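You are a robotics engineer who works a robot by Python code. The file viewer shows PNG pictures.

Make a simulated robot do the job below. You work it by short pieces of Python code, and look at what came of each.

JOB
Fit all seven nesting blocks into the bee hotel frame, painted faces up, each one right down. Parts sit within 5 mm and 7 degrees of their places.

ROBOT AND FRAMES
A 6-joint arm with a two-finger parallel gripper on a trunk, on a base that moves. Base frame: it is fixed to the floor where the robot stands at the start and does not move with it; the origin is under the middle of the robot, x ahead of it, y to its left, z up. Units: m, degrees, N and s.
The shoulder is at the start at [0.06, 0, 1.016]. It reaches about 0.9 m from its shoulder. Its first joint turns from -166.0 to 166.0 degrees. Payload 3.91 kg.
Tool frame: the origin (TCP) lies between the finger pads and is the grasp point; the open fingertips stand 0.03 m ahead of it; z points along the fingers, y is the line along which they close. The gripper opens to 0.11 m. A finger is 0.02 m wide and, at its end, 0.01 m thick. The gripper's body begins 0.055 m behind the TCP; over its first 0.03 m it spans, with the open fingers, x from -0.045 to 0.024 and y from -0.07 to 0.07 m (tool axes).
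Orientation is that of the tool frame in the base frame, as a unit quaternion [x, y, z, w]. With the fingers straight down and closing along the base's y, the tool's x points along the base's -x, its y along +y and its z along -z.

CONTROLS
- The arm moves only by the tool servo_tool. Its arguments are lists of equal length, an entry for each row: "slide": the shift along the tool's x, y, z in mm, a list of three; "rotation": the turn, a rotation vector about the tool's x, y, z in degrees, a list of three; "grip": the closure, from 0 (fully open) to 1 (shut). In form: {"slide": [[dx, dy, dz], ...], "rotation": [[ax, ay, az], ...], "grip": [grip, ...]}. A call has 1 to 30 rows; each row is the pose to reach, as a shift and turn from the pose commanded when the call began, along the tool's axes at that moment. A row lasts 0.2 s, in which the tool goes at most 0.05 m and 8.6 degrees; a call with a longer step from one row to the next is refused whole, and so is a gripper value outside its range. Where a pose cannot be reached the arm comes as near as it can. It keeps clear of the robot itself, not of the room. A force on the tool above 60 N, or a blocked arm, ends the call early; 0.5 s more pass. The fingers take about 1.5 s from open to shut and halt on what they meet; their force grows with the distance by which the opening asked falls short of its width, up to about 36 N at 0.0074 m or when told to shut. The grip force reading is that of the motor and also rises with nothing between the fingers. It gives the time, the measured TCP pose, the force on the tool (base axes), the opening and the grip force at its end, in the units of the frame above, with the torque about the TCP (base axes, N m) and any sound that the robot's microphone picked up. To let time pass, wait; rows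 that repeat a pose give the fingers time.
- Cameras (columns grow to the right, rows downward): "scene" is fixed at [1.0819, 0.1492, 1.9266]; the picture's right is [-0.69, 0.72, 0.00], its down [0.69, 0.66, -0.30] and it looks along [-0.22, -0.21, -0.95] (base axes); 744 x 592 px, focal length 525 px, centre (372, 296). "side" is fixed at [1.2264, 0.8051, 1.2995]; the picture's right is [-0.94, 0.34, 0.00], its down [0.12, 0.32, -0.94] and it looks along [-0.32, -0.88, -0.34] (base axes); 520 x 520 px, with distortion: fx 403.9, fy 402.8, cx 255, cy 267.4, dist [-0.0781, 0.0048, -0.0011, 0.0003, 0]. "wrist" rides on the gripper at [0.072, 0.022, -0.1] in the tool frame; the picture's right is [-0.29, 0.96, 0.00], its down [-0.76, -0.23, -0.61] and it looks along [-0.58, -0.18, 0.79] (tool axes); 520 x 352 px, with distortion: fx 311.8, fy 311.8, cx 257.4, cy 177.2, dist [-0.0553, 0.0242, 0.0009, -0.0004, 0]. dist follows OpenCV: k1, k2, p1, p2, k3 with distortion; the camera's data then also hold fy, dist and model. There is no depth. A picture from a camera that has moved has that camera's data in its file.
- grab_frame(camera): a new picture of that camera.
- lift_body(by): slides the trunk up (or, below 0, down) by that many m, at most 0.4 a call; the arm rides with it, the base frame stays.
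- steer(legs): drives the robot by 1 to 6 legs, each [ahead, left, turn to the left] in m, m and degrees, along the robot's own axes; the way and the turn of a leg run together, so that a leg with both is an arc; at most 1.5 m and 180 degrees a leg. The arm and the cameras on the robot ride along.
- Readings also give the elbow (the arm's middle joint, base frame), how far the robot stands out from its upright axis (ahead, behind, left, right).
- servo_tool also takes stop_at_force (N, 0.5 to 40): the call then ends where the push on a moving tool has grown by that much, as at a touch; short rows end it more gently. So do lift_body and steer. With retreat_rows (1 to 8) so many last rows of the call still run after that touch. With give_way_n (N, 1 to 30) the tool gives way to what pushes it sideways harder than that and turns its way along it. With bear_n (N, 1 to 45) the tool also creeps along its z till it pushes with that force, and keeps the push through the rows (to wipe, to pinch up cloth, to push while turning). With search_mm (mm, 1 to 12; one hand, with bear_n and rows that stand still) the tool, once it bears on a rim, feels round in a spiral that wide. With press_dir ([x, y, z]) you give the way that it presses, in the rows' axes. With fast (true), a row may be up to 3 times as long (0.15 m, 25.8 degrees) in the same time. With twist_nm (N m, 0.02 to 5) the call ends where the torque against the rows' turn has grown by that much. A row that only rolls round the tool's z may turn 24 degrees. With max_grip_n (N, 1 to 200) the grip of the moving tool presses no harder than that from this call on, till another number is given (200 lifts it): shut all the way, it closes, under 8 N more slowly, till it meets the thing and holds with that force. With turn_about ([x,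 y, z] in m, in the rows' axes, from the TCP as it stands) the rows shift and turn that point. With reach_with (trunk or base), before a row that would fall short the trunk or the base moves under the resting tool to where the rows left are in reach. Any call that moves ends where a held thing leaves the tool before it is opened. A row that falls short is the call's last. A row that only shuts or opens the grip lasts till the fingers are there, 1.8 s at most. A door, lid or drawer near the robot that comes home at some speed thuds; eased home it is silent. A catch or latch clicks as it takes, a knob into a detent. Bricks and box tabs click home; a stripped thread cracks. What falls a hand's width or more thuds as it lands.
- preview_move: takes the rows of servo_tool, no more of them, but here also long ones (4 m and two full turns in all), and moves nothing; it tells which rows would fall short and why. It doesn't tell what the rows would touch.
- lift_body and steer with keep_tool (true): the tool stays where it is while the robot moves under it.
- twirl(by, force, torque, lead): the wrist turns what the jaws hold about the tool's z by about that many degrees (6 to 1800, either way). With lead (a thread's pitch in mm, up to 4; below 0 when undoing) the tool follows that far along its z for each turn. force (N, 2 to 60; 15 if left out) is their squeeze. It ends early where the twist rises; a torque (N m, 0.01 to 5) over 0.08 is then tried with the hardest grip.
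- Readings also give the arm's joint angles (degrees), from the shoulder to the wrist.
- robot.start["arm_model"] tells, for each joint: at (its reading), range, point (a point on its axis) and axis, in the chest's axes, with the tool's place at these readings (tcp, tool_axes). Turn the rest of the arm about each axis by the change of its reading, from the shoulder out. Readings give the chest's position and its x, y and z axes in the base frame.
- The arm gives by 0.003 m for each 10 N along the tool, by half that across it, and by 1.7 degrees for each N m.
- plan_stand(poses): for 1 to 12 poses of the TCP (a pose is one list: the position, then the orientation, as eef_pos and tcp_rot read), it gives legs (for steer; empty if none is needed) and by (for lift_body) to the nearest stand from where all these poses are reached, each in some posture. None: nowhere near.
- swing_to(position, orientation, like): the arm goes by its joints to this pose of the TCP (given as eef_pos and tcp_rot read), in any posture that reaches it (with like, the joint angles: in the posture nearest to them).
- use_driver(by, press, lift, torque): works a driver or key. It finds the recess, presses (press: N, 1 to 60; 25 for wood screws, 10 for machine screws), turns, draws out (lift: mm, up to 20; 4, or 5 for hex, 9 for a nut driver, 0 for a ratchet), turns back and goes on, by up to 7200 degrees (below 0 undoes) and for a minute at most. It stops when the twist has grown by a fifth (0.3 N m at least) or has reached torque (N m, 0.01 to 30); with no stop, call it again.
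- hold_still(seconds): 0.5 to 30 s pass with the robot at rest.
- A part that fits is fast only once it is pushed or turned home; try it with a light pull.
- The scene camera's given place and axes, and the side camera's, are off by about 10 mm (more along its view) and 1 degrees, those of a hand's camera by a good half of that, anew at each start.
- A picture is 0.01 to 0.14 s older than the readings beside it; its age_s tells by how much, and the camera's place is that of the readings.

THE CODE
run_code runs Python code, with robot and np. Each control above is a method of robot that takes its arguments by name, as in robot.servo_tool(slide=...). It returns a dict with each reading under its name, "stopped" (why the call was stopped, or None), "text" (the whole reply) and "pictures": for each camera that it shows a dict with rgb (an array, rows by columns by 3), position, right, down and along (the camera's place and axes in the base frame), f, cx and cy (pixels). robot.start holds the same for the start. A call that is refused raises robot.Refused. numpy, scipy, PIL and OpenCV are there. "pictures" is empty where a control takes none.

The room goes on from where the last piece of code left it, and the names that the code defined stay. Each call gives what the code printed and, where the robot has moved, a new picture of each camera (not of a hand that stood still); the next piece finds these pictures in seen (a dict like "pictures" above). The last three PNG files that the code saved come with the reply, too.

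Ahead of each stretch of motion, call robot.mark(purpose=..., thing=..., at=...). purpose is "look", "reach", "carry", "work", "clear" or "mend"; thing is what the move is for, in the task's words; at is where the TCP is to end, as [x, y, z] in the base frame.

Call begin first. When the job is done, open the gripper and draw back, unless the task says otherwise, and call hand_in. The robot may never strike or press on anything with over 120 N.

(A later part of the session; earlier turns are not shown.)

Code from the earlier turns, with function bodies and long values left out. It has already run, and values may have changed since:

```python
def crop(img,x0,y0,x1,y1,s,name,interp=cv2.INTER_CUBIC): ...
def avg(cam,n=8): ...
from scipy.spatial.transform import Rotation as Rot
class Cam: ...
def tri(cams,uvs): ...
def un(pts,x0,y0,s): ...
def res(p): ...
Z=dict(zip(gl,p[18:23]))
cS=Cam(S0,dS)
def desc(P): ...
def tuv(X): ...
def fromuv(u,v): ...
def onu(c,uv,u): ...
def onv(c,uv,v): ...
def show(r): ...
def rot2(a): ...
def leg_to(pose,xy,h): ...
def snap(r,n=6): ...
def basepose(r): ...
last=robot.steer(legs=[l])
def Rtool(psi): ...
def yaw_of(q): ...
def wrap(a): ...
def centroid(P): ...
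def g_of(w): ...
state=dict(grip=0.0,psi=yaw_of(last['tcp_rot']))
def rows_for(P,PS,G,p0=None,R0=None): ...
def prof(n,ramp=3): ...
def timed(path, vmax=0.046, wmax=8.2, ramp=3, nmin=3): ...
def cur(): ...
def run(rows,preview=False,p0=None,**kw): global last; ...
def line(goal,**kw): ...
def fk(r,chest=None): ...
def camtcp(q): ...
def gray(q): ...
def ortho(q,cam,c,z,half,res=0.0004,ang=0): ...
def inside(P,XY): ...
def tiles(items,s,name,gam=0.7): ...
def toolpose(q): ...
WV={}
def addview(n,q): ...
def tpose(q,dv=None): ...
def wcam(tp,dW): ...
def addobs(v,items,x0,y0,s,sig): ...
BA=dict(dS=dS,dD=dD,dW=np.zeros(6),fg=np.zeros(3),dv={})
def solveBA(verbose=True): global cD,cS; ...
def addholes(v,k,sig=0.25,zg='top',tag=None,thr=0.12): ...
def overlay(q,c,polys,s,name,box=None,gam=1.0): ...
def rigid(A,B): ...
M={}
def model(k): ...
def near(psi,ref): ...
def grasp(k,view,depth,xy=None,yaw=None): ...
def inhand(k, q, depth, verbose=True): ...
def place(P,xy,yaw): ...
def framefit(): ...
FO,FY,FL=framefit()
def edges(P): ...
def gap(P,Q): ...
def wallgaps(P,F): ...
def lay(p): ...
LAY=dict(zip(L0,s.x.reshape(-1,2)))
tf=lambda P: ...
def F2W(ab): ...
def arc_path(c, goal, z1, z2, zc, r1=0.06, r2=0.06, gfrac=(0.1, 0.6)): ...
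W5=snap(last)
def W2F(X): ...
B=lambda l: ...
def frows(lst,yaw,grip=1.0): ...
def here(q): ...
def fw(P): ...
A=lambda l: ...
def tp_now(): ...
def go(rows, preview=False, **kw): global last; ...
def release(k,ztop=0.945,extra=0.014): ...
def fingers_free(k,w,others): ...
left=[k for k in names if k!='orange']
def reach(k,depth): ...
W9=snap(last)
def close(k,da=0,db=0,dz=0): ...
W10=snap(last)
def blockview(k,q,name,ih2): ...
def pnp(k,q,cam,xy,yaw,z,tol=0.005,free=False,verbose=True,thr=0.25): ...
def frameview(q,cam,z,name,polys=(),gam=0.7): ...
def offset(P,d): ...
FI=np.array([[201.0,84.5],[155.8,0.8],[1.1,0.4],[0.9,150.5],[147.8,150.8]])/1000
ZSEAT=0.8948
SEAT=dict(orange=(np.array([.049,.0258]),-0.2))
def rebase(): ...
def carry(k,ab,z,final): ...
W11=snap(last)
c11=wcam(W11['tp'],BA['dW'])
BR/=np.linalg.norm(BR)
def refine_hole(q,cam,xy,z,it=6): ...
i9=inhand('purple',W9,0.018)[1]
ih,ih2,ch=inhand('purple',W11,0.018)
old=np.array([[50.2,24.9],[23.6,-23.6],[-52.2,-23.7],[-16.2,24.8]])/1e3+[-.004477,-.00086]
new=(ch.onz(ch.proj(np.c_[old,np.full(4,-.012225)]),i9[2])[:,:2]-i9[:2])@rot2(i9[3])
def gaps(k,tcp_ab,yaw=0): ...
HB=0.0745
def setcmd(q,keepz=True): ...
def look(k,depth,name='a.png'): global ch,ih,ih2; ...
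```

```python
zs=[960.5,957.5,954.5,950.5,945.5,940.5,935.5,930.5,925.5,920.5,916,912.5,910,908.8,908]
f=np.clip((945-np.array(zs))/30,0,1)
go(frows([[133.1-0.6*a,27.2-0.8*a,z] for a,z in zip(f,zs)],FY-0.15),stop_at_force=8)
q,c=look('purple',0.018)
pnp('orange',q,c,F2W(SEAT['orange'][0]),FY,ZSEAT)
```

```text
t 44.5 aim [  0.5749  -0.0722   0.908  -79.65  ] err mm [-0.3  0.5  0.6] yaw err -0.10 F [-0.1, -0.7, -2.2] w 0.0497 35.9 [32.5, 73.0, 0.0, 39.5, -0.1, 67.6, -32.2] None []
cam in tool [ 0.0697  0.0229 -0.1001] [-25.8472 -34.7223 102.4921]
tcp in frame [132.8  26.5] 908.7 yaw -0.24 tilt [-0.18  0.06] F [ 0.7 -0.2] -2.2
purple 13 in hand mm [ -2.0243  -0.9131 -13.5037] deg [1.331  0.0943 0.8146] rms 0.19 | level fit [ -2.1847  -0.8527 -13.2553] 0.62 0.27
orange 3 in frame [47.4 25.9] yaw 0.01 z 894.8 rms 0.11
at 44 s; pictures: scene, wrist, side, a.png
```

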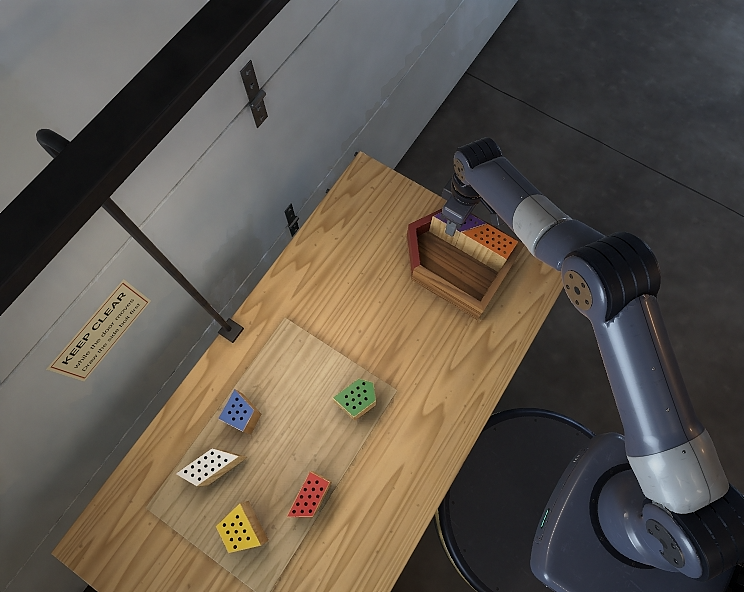

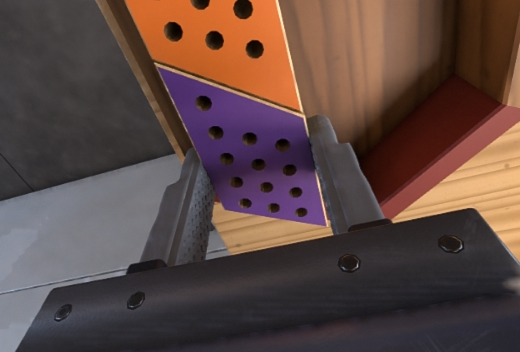

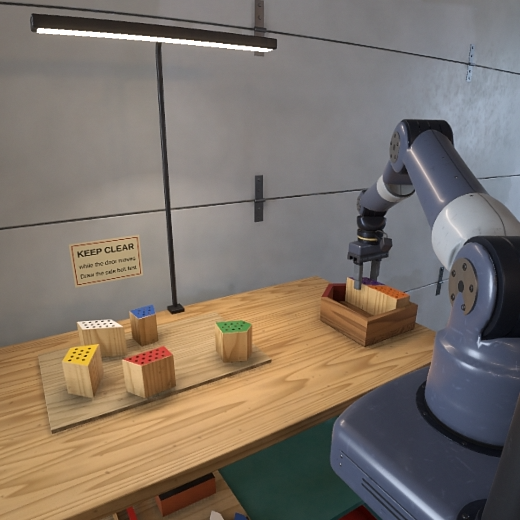

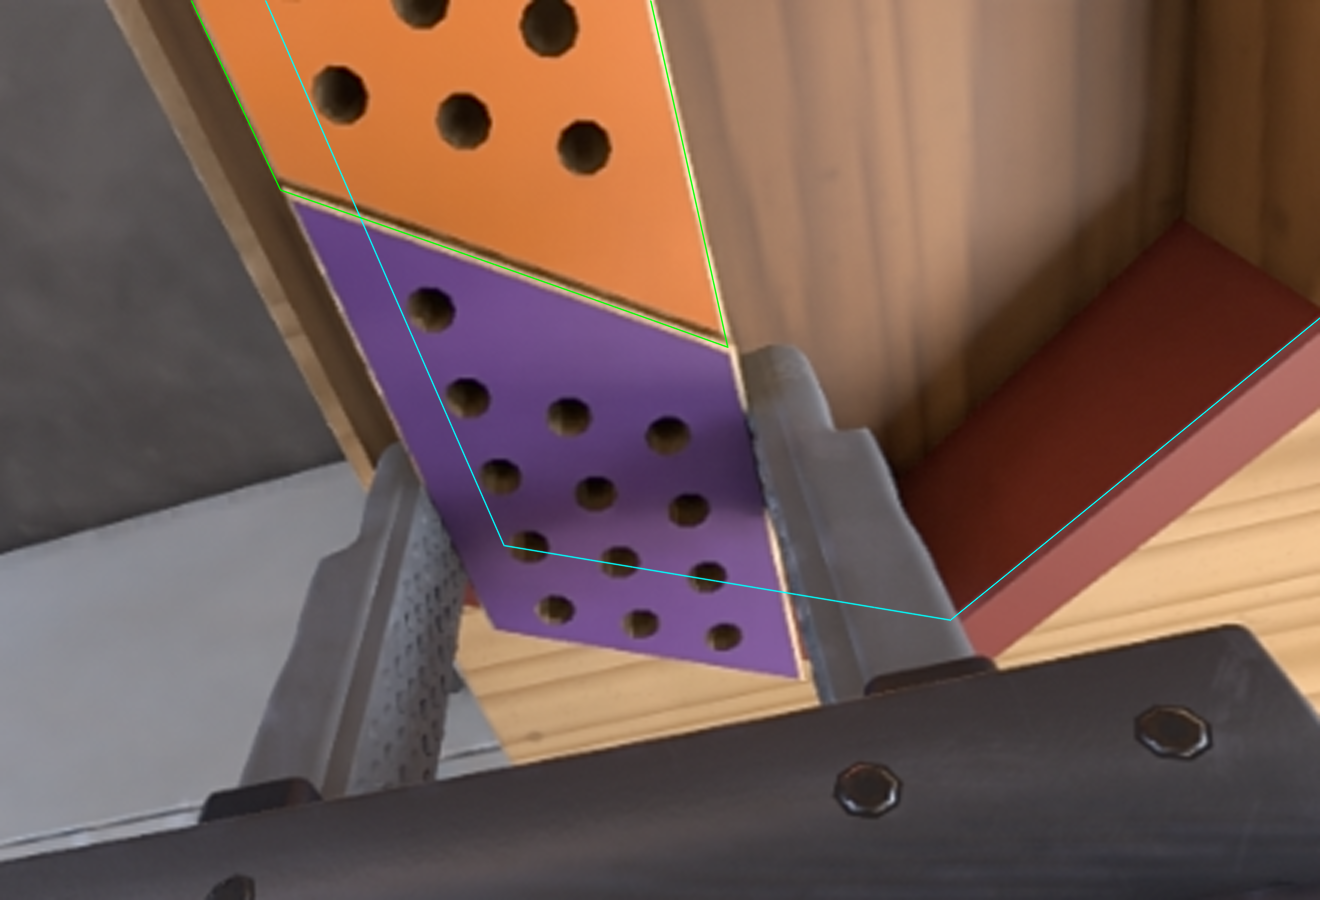

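```python
def release(k,ztop=0.945,extra=0.014,pre=None):
    c=state['cmd'].copy(); rows=[]
    if pre is not None:
        c[:2]+=rot2(np.radians(FY))@np.array(pre[:2])/1e3; c[2]+=pre[2]/1e3; rows.append(c.copy())
    c[4]=g_of(M[k]['w']+extra)
    robot.mark(purpose='clear',thing=k+' nesting block',at=[float(c[0]),float(c[1]),ztop])
    up=np.tile(c,(3,1)); up[:,2]=c[2]+prof(3,2)*(ztop-c[2])
    return go(np.vstack(rows+[c,up]))
def reach(k,depth,extra=0.026):
    w=M[k]['w']+extra; fr=fingers_free(k,w,[o for o in left if o!=k]); print('finger room',round(fr,3)); assert fr>0.008
    c=state['cmd']; goal=[*M[k]['xy'],Z['top']+0.03-depth,near(M[k]['yaw'],-80),g_of(w)]
    rows=timed(arc_path(c,goal,c[2]+0.001,0.93,0.98,0.08,0.09),ramp=5)
    assert go(rows,preview=True)
    robot.mark(purpose='reach',thing=k+' nesting block',at=[float(x) for x in goal[:3]])
    return go(rows)
SEAT['purple']=(np.array([.1305,.0253]),0.3); SEAT['orange']=(np.array([.0483,.0257]),0.0)
release('purple',pre=(-0.3,-0.7,-0.6))
q,c=look(None,0); qP=q
for k in SEAT: pnp(k,q,c,F2W(SEAT[k][0]),FY,ZSEAT)
reach('red',0.018)
qo=snap(last); S=avg('scene',3)
for k in SEAT: pnp(k,S,cS,F2W(SEAT[k][0]),FY,ZSEAT)
ih,ih2,ch=inhand('red',qo,0.018); blockview('red',qo,'b.png',ih2)
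frameview(S,cS,ZSEAT,'c.png',[(place(M[o]['P'],*SEAT[o]),(0,255,0)) for o in SEAT])
```

```text
t 46.1 aim [  0.5742  -0.072    0.945  -79.65  ] err mm [0.  1.9 0.1] yaw err 0.47 F [0.5, 0.0, -0.9] w 0.0645 0.1 [32.6, 69.5, 0.0, 40.0, -0.1, 70.7, -32.8] None []
cam in tool [ 0.0699  0.0224 -0.1004] [-25.7447 -34.5959 102.6749]
tcp in frame [131.   26.2] 945.2 yaw 0.31 tilt [-0.21  0.04] F [0.1 0.5] -0.9
orange 3 in frame [47.4 25.8] yaw -0.02 z 894.8 rms 0.05
purple 13 in frame [130.1  25.8] yaw 0.36 z 894.8 rms 0.19
finger room 0.077
20 rows: every row is in reach
t 51.2 aim [ 1.1827  0.0998  0.8952 17.2631] err mm [-0.4  1.4  0. ] yaw err 0.22 F [-0.2, -0.5, -0.1] w 0.0674 0.1 [-30.8, 62.5, 0.0, 65.3, 0.1, 52.2, -66.2] None []
cam in tool [ 0.0705  0.0199 -0.0996] [-25.8493 -34.6698 102.4785]
orange 16 in frame [48.4 26.1] yaw 0.11 z 894.8 rms 0.06
purple 12 in frame [131.4  26.1] yaw 0.41 z 894.8 rms 0.21
red 14 in hand mm [  0.0761  -2.4763 -12.5324] deg [-0.1195 -0.085  -0.2264] rms 0.04 | level fit [  0.0094  -2.4561 -12.4266] -0.22 0.04
at 51 s; pictures: scene, wrist, side, a.png, b.png, c.png
```

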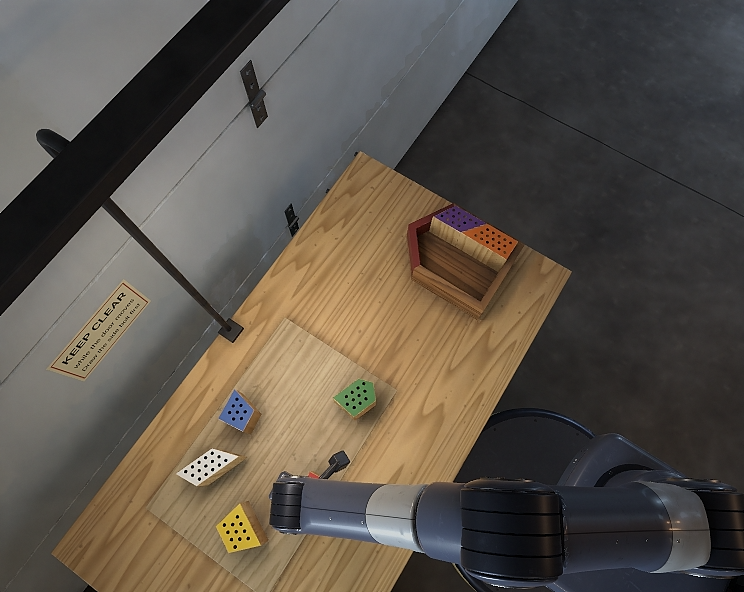

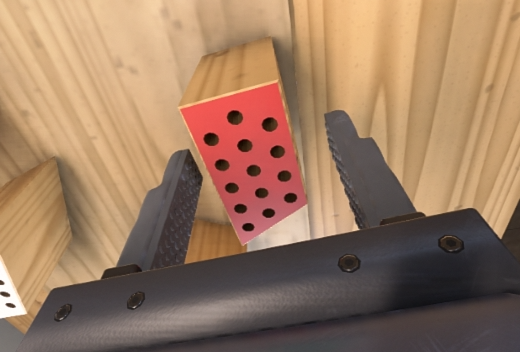

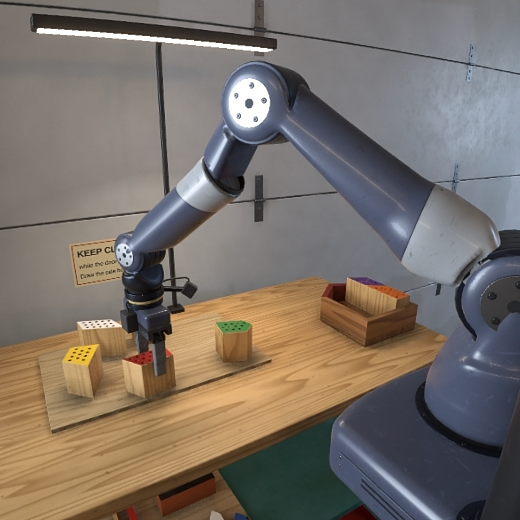

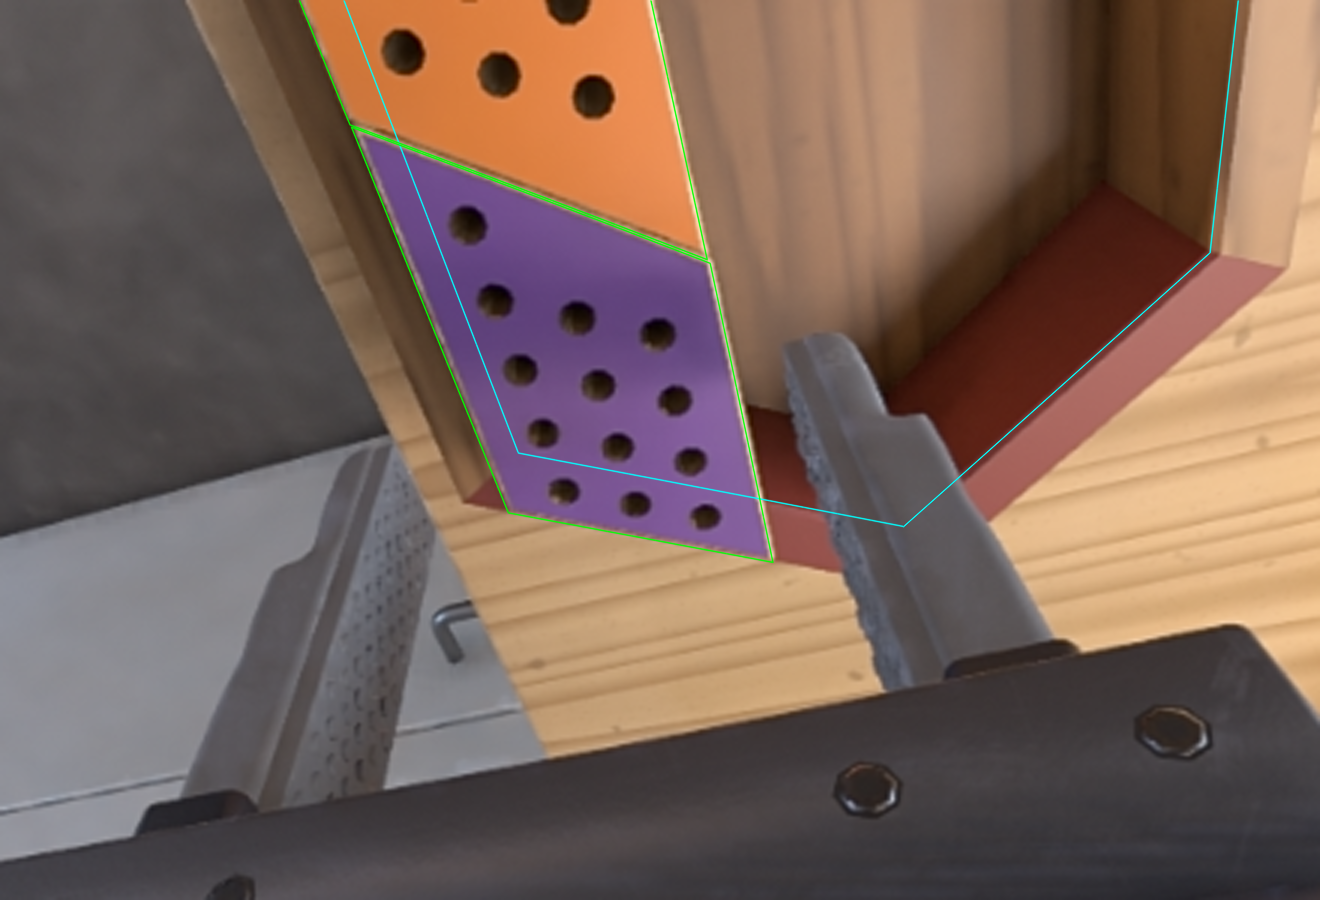

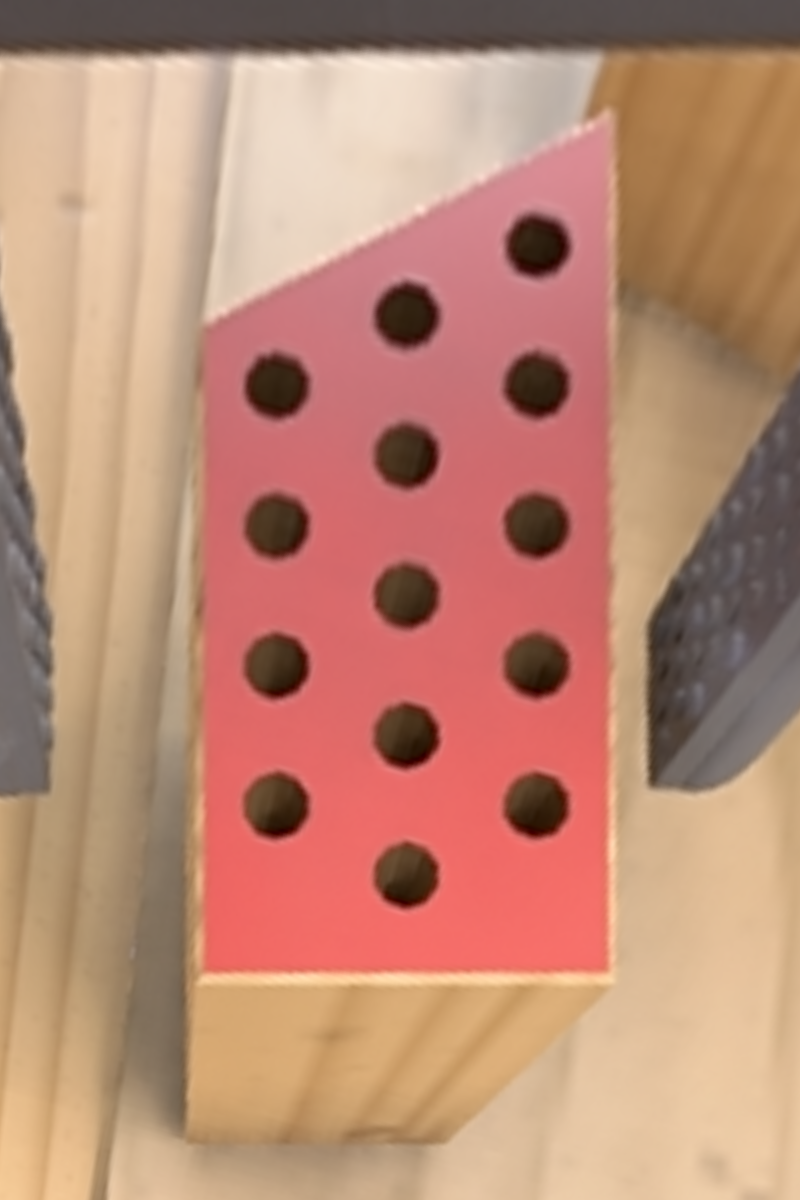

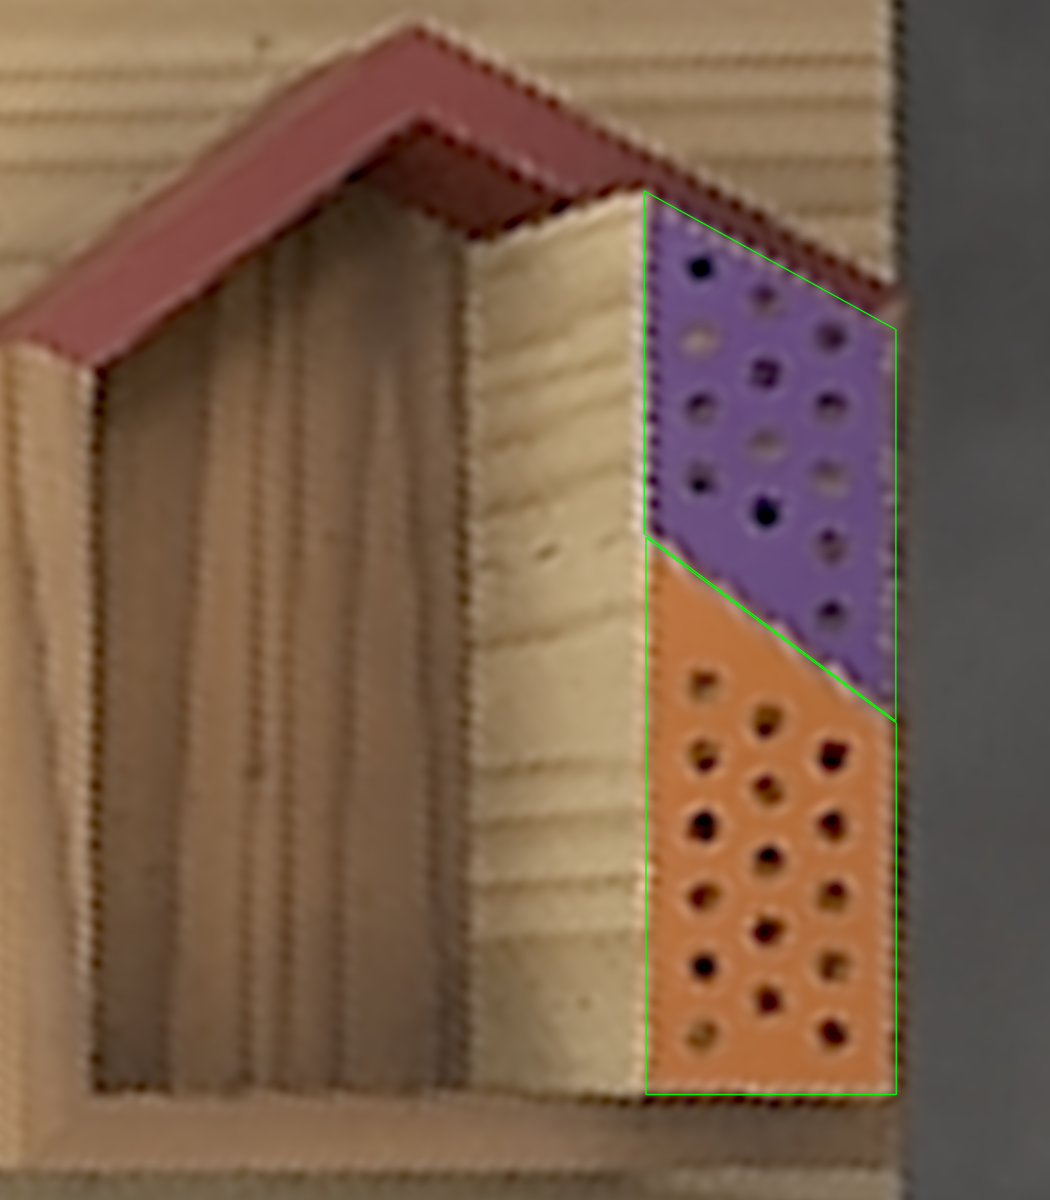

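```python
M['red']['P']=offset(np.array([[-37.15,-20.85],[-37.15,19.6],[27.4,19.6],[48.7,-20.85]])/1e3,.0008); M['red']['w']=.042
SEAT['purple']=(np.array([.1305,.0257]),0.35); SEAT['orange']=(np.array([.0480,.0258]),0.05)
close('red',0,-0.003)
qc=snap(last); ih,ih2,ch=inhand('red',qc,0.018)
assert 0.038<last['width']<0.044
rebase()
carry('red',[43,126],0.972,0.907)
q,c=look('red',0.018)
gaps('red',here(q)[:2].round(1))
```

```text
t 52.1 aim [ 1.1836  0.0969  0.8952 17.2631] err mm [-0.1  1.7 -0.6] yaw err 0.23 F [-0.4, -0.7, 0.4] w 0.0411 35.8 [-30.6, 62.8, 0.0, 64.6, -0.1, 52.7, -66.3] None []
cam in tool [ 0.0713  0.0198 -0.1001] [-25.8271 -34.7258 102.5119]
red 14 in hand mm [  1.3532   0.6184 -12.1805] deg [-0.2079 -0.2316  0.047 ] rms 0.06 | level fit [  1.1783   0.6641 -11.9103] 0.05 0.08
20 rows: every row is in reach
t 57.1 aim [  0.6556   0.035    0.972  -79.5   ] err mm [ 0.5 -0.3  1.2] yaw err 0.04 F [0.0, 0.1, -1.4] w 0.0411 35.6 [28.6, 48.6, 0.0, 77.2, 0.0, 53.9, -28.6] None []
cam in tool [ 0.0708  0.0238 -0.0992] [-25.7146 -34.9188 102.5612]
tcp in frame [ 42.6 126.3] 973.0 yaw 0.02 tilt [ 0.23 -0.12] F [-0.1  0. ] -1.4
red 14 in hand mm [  1.559    0.6964 -12.4774] deg [ 0.0398 -0.1571  0.3844] rms 0.1 | level fit [  1.4556   0.7232 -12.3206] 0.37 0.1
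tcp in frame [ 42.6 126.3] 973.0 yaw 0.02 tilt [ 0.23 -0.12] F [-0.1  0. ] -1.4
[ 42.6 126.3] {'bottom': 5.1, 'wallC': 3.0}
at 57 s; pictures: scene, wrist, side, a.png
```

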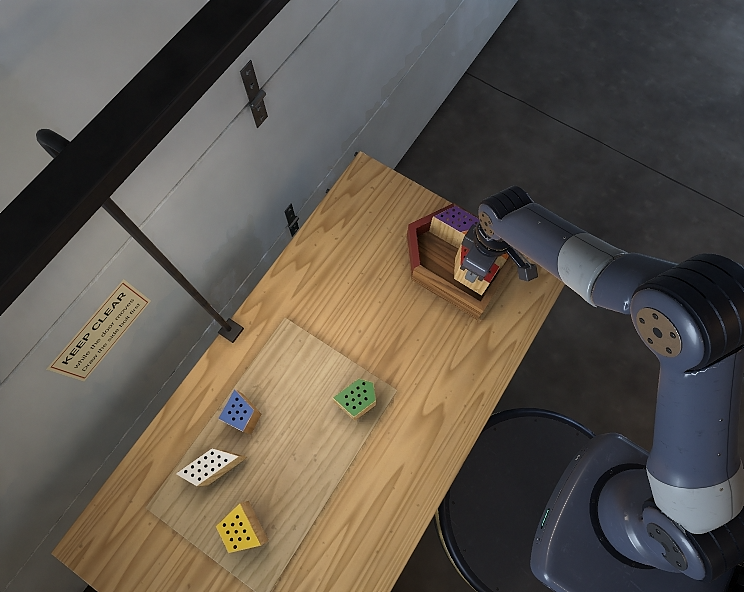

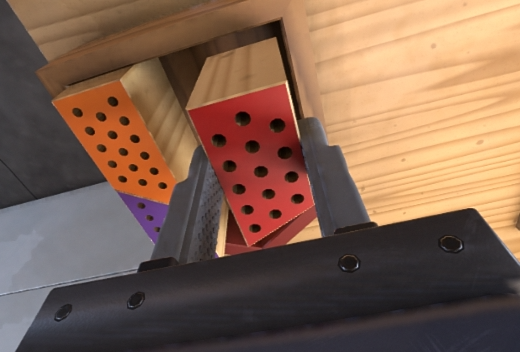

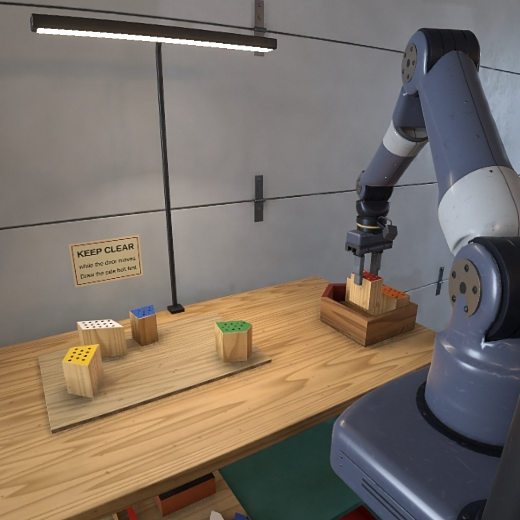

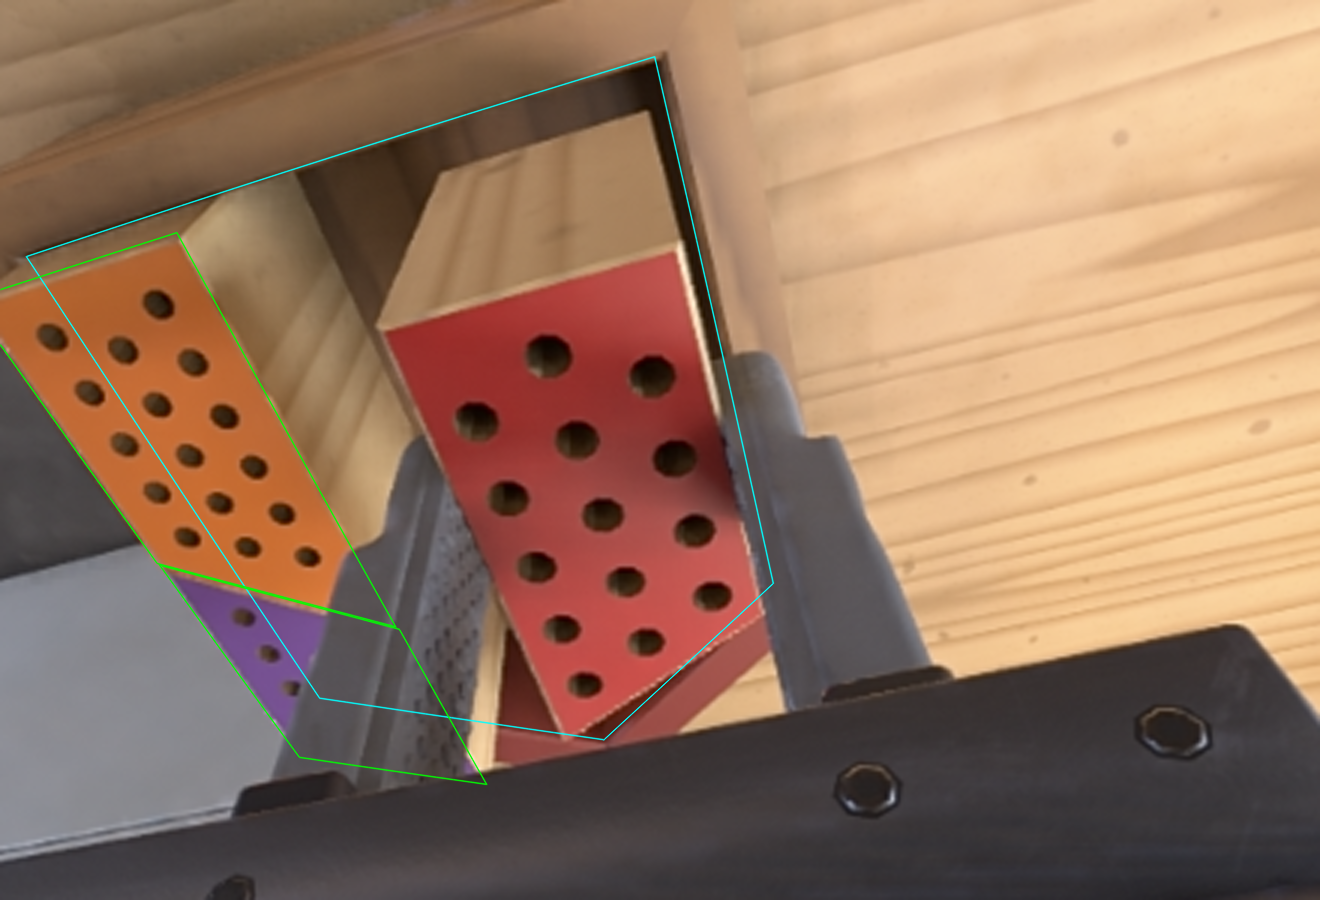

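```python
pnp('orange',q,c,F2W(SEAT['orange'][0]),FY,ZSEAT,free=True)
setcmd(q)
zs=np.array([968,963,958,953,948,943,938,933,928,923,918.5,914.5,911.5,909.3,908,907.2])
f=np.clip((np.arange(16)-6)/8,0,1)
go(frows([[42.6-5.4*a,126.3+3.5*a,z] for a,z in zip(f,zs)],FY-0.05),stop_at_force=7)
q,c=look('red',0.018)
pnp('orange',q,c,F2W(SEAT['orange'][0]),FY,ZSEAT,free=True)
gaps('red',here(q)[:2].round(1))
```

```text
orange 16 in frame [48.6 26.7] yaw -0.02 z 895.5 rms 0.05
t 60.6 aim [  0.6592   0.0403   0.9072 -79.55  ] err mm [-1.2  0.3  0.3] yaw err 0.06 F [-1.4, -3.5, 0.8] w 0.0411 35.6 [28.6, 55.2, 0.0, 78.9, 0.1, 45.5, -28.6] None []
cam in tool [ 0.0691  0.023  -0.1008] [-25.5989 -34.8802 102.4711]
tcp in frame [ 37.6 128.9] 907.8 yaw 0.03 tilt [ 0.34 -0.15] F [ 3.2 -2. ] 0.8
red 14 in hand mm [  1.4651   0.7178 -12.3246] deg [ 0.0997 -0.0517  0.3346] rms 0.12 | level fit [  1.4372   0.7261 -12.2835] 0.32 0.12
orange 15 in frame [48.3 26.8] yaw -0.04 z 895.6 rms 0.20
tcp in frame [ 37.6 128.9] 907.8 yaw 0.03 tilt [ 0.34 -0.15] F [ 3.2 -2. ] 0.8
[ 37.6 128.9] {'bottom': 0.1, 'wallC': 0.5}
at 61 s; pictures: scene, wrist, side, a.png
```

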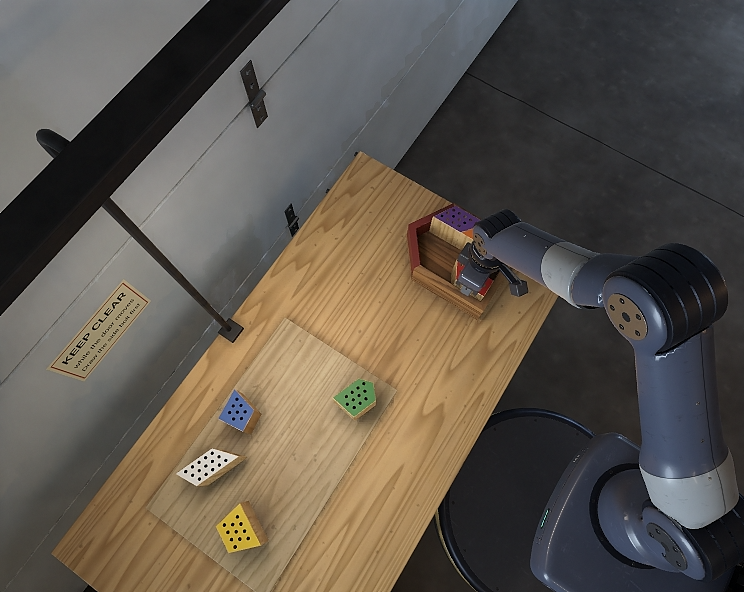

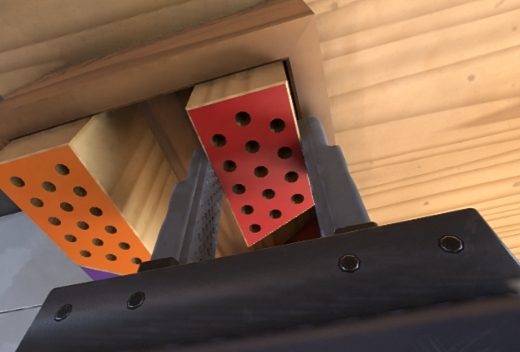

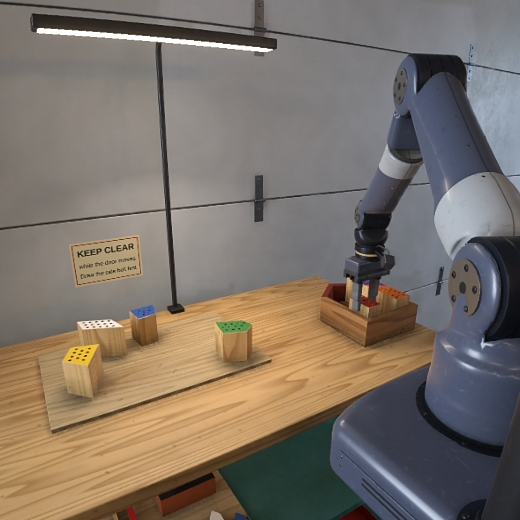

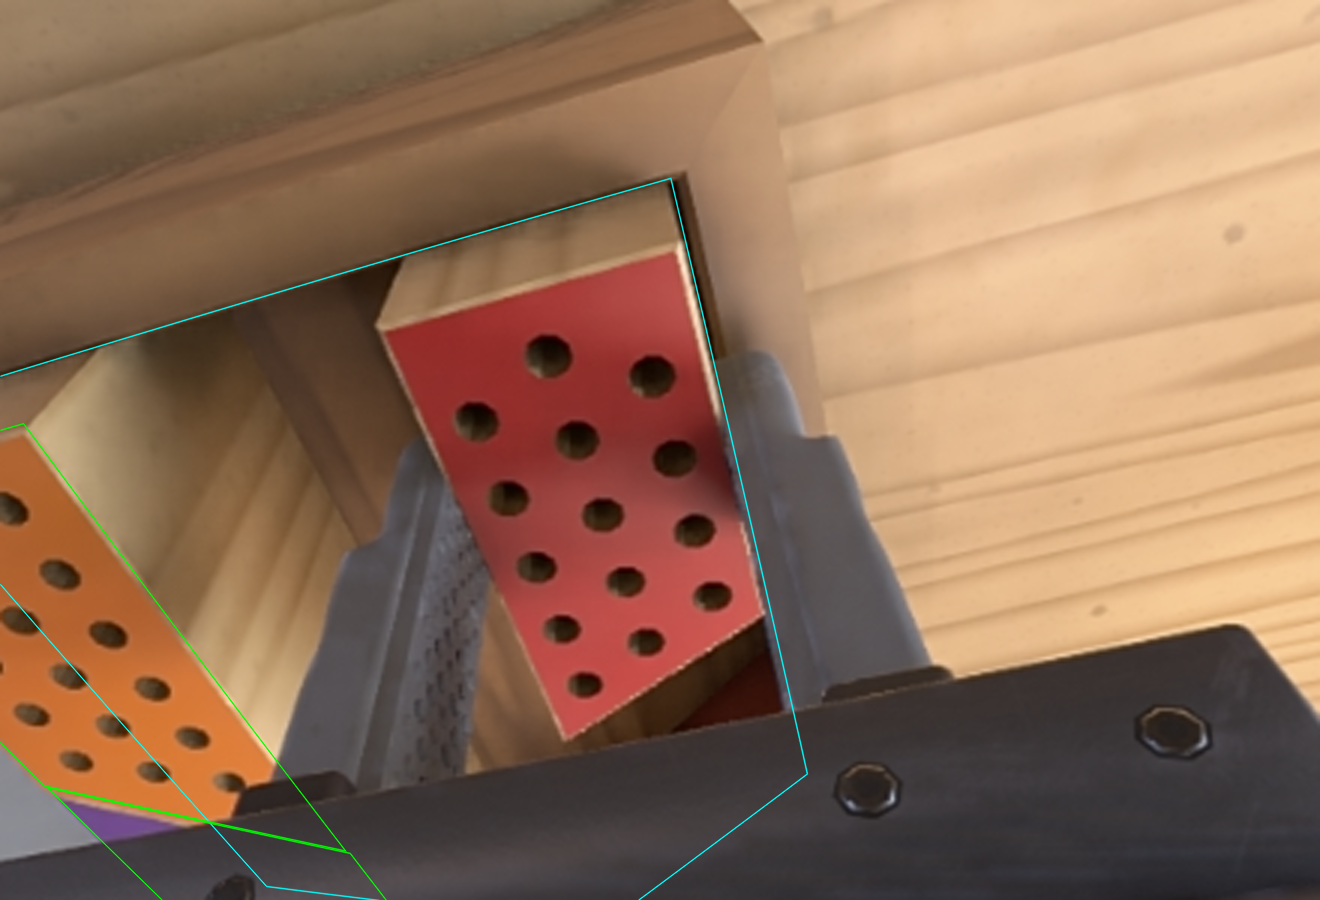

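```python
SEAT['red']=(np.array([.0390,.1299]),0.3)
release('red',ztop=0.955,pre=(0.3,0.6,0))
q,c=look(None,0); qR=q
for k in ('orange','red'): pnp(k,q,c,F2W(SEAT[k][0]),FY,ZSEAT,free=True)
def step(u,v,k,depth):
    global last
    robot.mark(purpose='reach',thing=k+' nesting block',at=[*map(float,M[k]['xy']),Z['top']+0.03-depth])
    l=leg_to(basepose(last),fromuv(u,v),basepose(last)[2]); print(l)
    last=robot.steer(legs=[l]); print(last['stopped'],last['text'].split('\n')[-1],tuv(basepose(last)),last['eef_pos'],last['clock'])
    m=tp_now(); state['cmd'][:4]=m
step(0.612,0.306,'white',0.018)
reach('white',0.018)
qo=snap(last); S=avg('scene',3)
for k in SEAT: pnp(k,S,cS,F2W(SEAT[k][0]),FY,ZSEAT)
ih,ih2,ch=inhand('white',qo,0.018); blockview('white',qo,'b.png',ih2)
```

```text
t 62.3 aim [  0.6598   0.0401   0.955  -79.55  ] err mm [-0.6  1.1  2. ] yaw err 0.07 F [1.1, -1.1, -0.4] w 0.0564 0.1 [28.6, 49.7, 0.0, 78.9, 0.4, 51.5, -28.8] None []
cam in tool [ 0.07    0.0231 -0.099 ] [-25.7153 -34.774  102.6741]
tcp in frame [ 37.  130.3] 956.7 yaw -0.02 tilt [0.05 0.3 ] F [1.3 0.9] -0.4
orange 15 in frame [48.5 26.2] yaw -0.04 z 895.5 rms 0.09
red 14 in frame [ 39.6 129. ] yaw -0.06 z 895.3 rms 0.10
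[0.01548307761911748, 0.18934176586066065, 0.0]
None chest axes: [[0.1809, -0.9835, -0.0009], [0.9835, 0.1809, 0.0006], [-0.0005, -0.001, 1.0]] [[  0.6096   0.3047 -79.5778]] [0.8459, 0.0605, 0.9555] 63.9
finger room 0.044
20 rows: every row is in reach
t 68.9 aim [   1.2795   -0.0773    0.8952 -190.39  ] err mm [-0.7 -1.1  0.8] yaw err -0.14 F [0.2, 0.3, 0.8] w 0.0674 0.0 [-13.7, 82.1, 0.0, 22.4, 0.1, 75.5, 124.6] None []
cam in tool [ 0.0739  0.0209 -0.1013] [-25.9149 -34.7615 102.5174]
orange 16 in frame [48.4 26.1] yaw 0.10 z 894.8 rms 0.07
purple 12 in frame [131.4  26.1] yaw 0.51 z 894.8 rms 0.27
red 12 in frame [ 39.5 128.7] yaw 0.19 z 894.8 rms 0.08
white 15 in hand mm [ -0.7067  -0.253  -13.7347] deg [-0.0484 -0.0322  0.1388] rms 0.04 | level fit [ -0.7311  -0.2465 -13.6961] 0.14 0.04
at 69 s; pictures: scene, wrist, side, a.png, b.png
```

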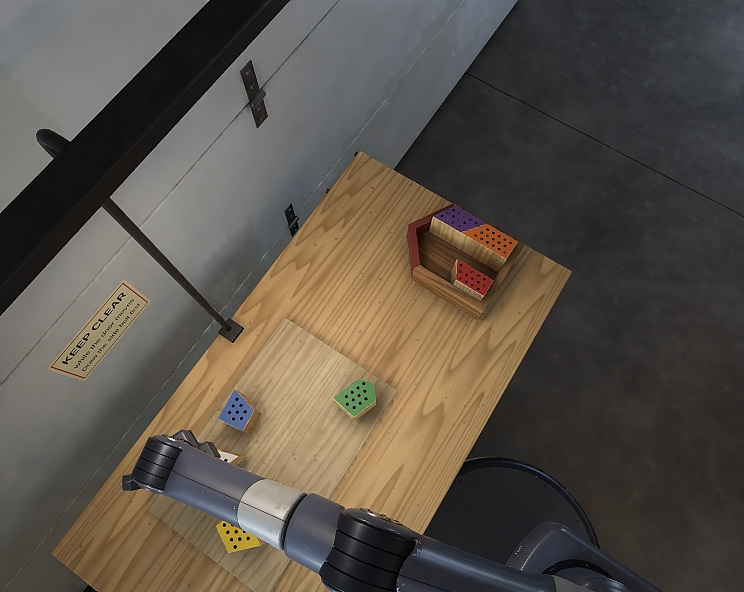

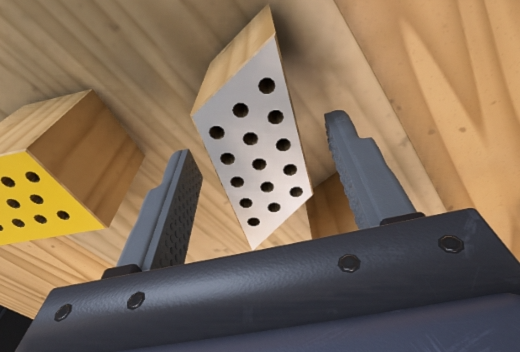

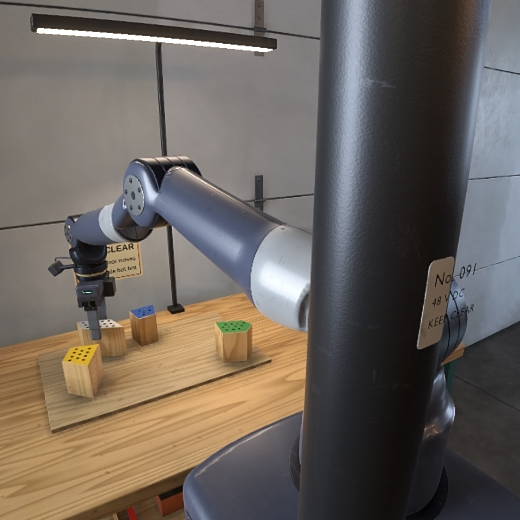

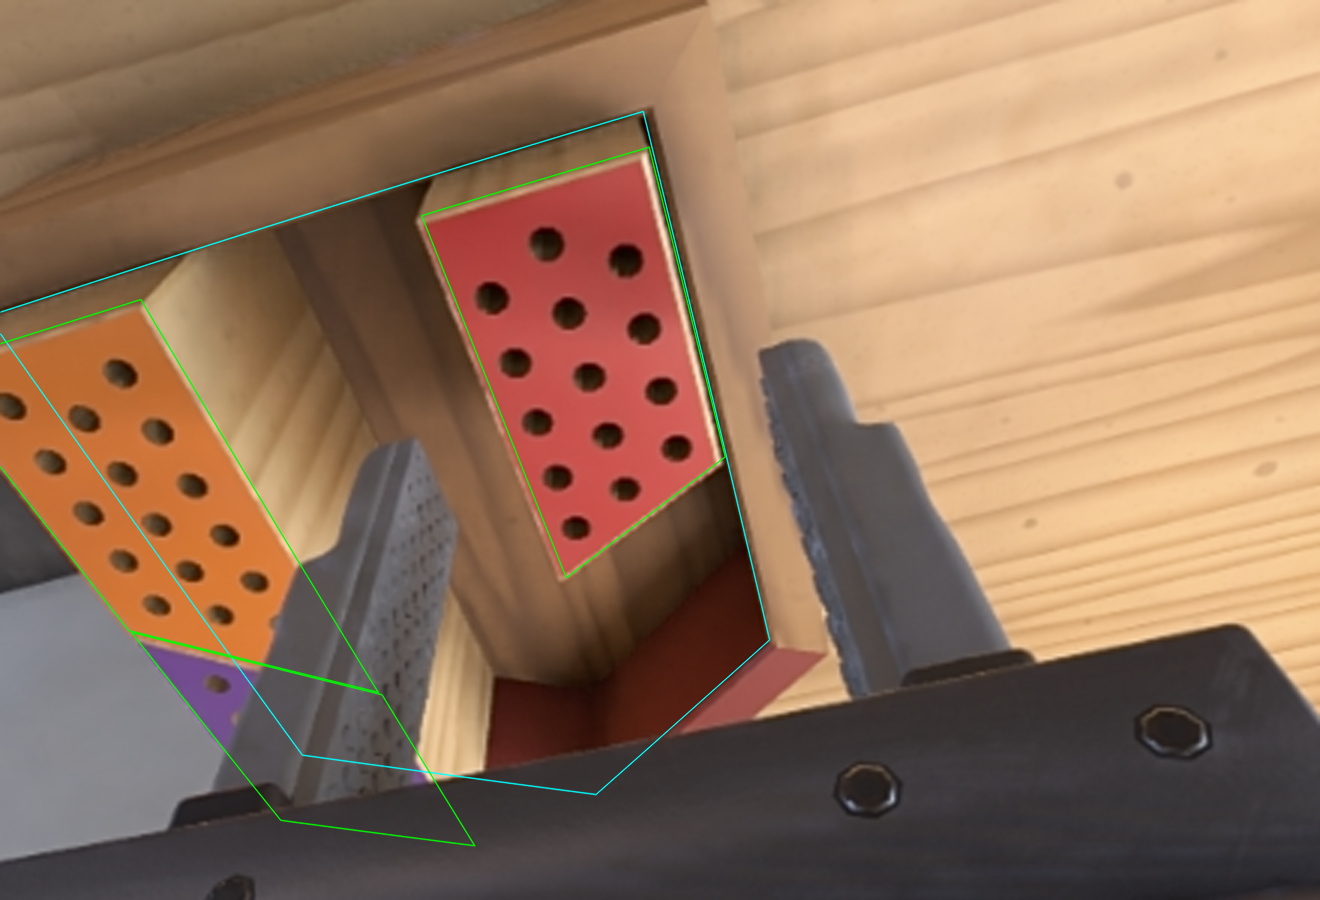

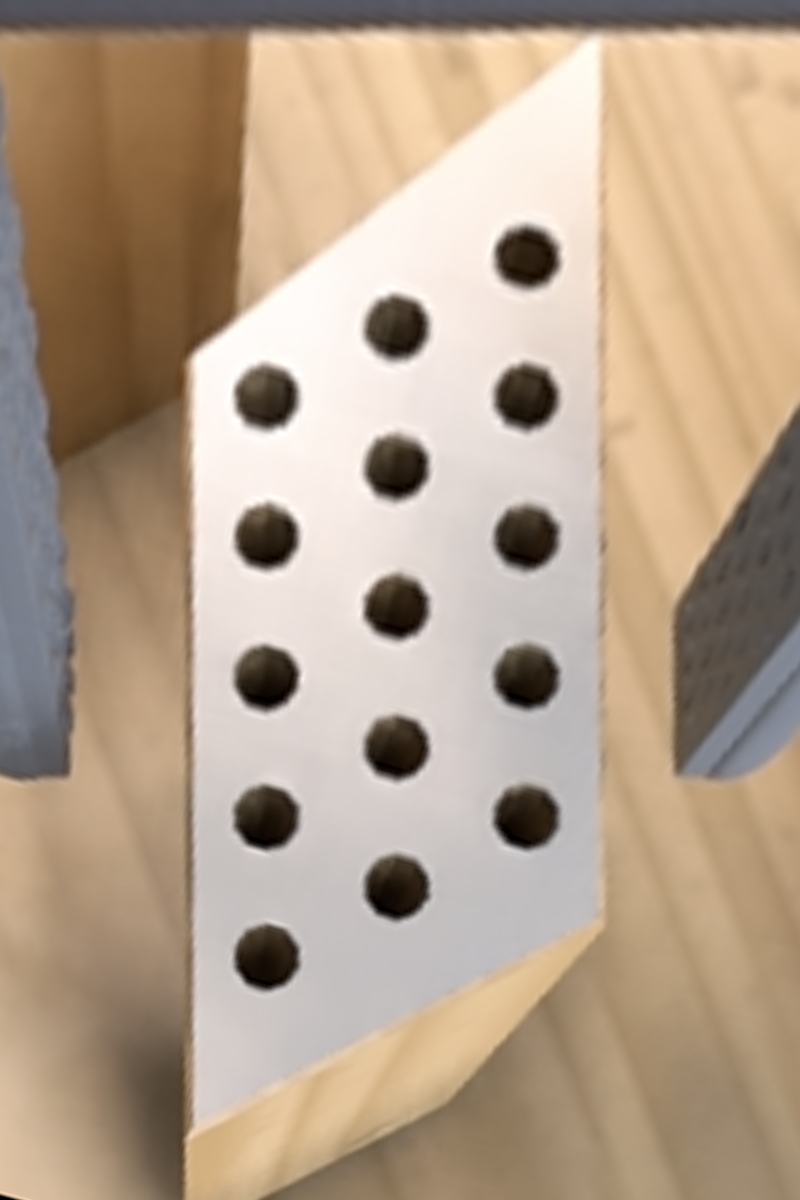

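```python
M['white']['P']=offset(np.array([[24.2,20.55],[56.7,-19.95],[-31.5,-19.95],[-52.9,20.55]])/1e3,.0008); M['white']['w']=.042
SEAT['red']=(np.array([.0394,.1289]),0.05); SEAT['orange']=(np.array([.0483,.0260]),0.03); SEAT['purple']=(np.array([.1309,.0259]),0.35)
close('white',0,0.0002)
qc=snap(last); ih,ih2,ch=inhand('white',qc,0.018)
assert 0.038<last['width']<0.044
rebase()
def carry(k,ab,z,final,over=0.028):
    c=state['cmd']; tgt=F2W(np.array(ab)/1e3-ih2[:2]); hang=HB-ih2[2]
    rows=timed(arc_path(c,[*tgt,z,FY,1.0],Z['top']+0.004+hang,z+0.004,z+over),ramp=5)
    assert go(rows,preview=True)
    robot.mark(purpose='carry',thing=k+' nesting block',at=[*map(float,F2W(LAY[k]-ih2[:2])),final])
    return go(rows)
carry('white',[125,127.2],0.992,0.908)
q,c=look('white',0.018)
for k in SEAT: pnp(k,q,c,F2W(SEAT[k][0]),FY,ZSEAT)
gaps('white',here(q)[:2].round(1))
```

```text
t 70.2 aim [   1.2794   -0.0775    0.8952 -190.39  ] err mm [-0.7 -0.6  1.1] yaw err -0.13 F [0.4, -0.1, 0.0] w 0.0413 36.0 [-13.7, 82.0, 0.0, 22.5, 0.0, 75.5, 124.6] None []
cam in tool [ 0.0737  0.021  -0.1013] [-25.8854 -34.7616 102.4871]
white 15 in hand mm [ -1.0593  -0.483  -13.8997] deg [0.1105 0.0029 0.159 ] rms 0.04 | level fit [ -1.0449  -0.4866 -13.9226] 0.15 0.04
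21 rows: every row is in reach
t 75.4 aim [  0.6733  -0.0474   0.992  -79.5   ] err mm [ 1.9 -0.2  0. ] yaw err -0.09 F [-0.1, -0.3, -1.7] w 0.0413 36.3 [39.6, 73.8, 0.0, 22.8, -0.1, 83.7, -39.6] None []
cam in tool [ 0.072   0.0219 -0.0996] [-25.7361 -34.67   102.5124]
tcp in frame [126.6 129.5] 991.9 yaw -0.08 tilt [-0.27  0.1 ] F [ 0.3 -0.2] -1.7
white 15 in hand mm [ -0.9362  -0.4347 -13.9762] deg [0.1815 0.0039 0.1561] rms 0.04 | level fit [ -0.9124  -0.4406 -14.0135] 0.14 0.05
orange 9 in frame [48.1 26.7] yaw -0.25 z 894.8 rms 0.13
purple 13 in frame [130.9  26.5] yaw 0.33 z 894.8 rms 0.17
red only 1
tcp in frame [126.6 129.5] 991.9 yaw -0.08 tilt [-0.27  0.1 ] F [ 0.3 -0.2] -1.7
[126.6 129.5] {'wallC': 0.3, 'roofC': -1.8, 'red': 4.1}
at 75 s; pictures: scene, wrist, side, a.png
```

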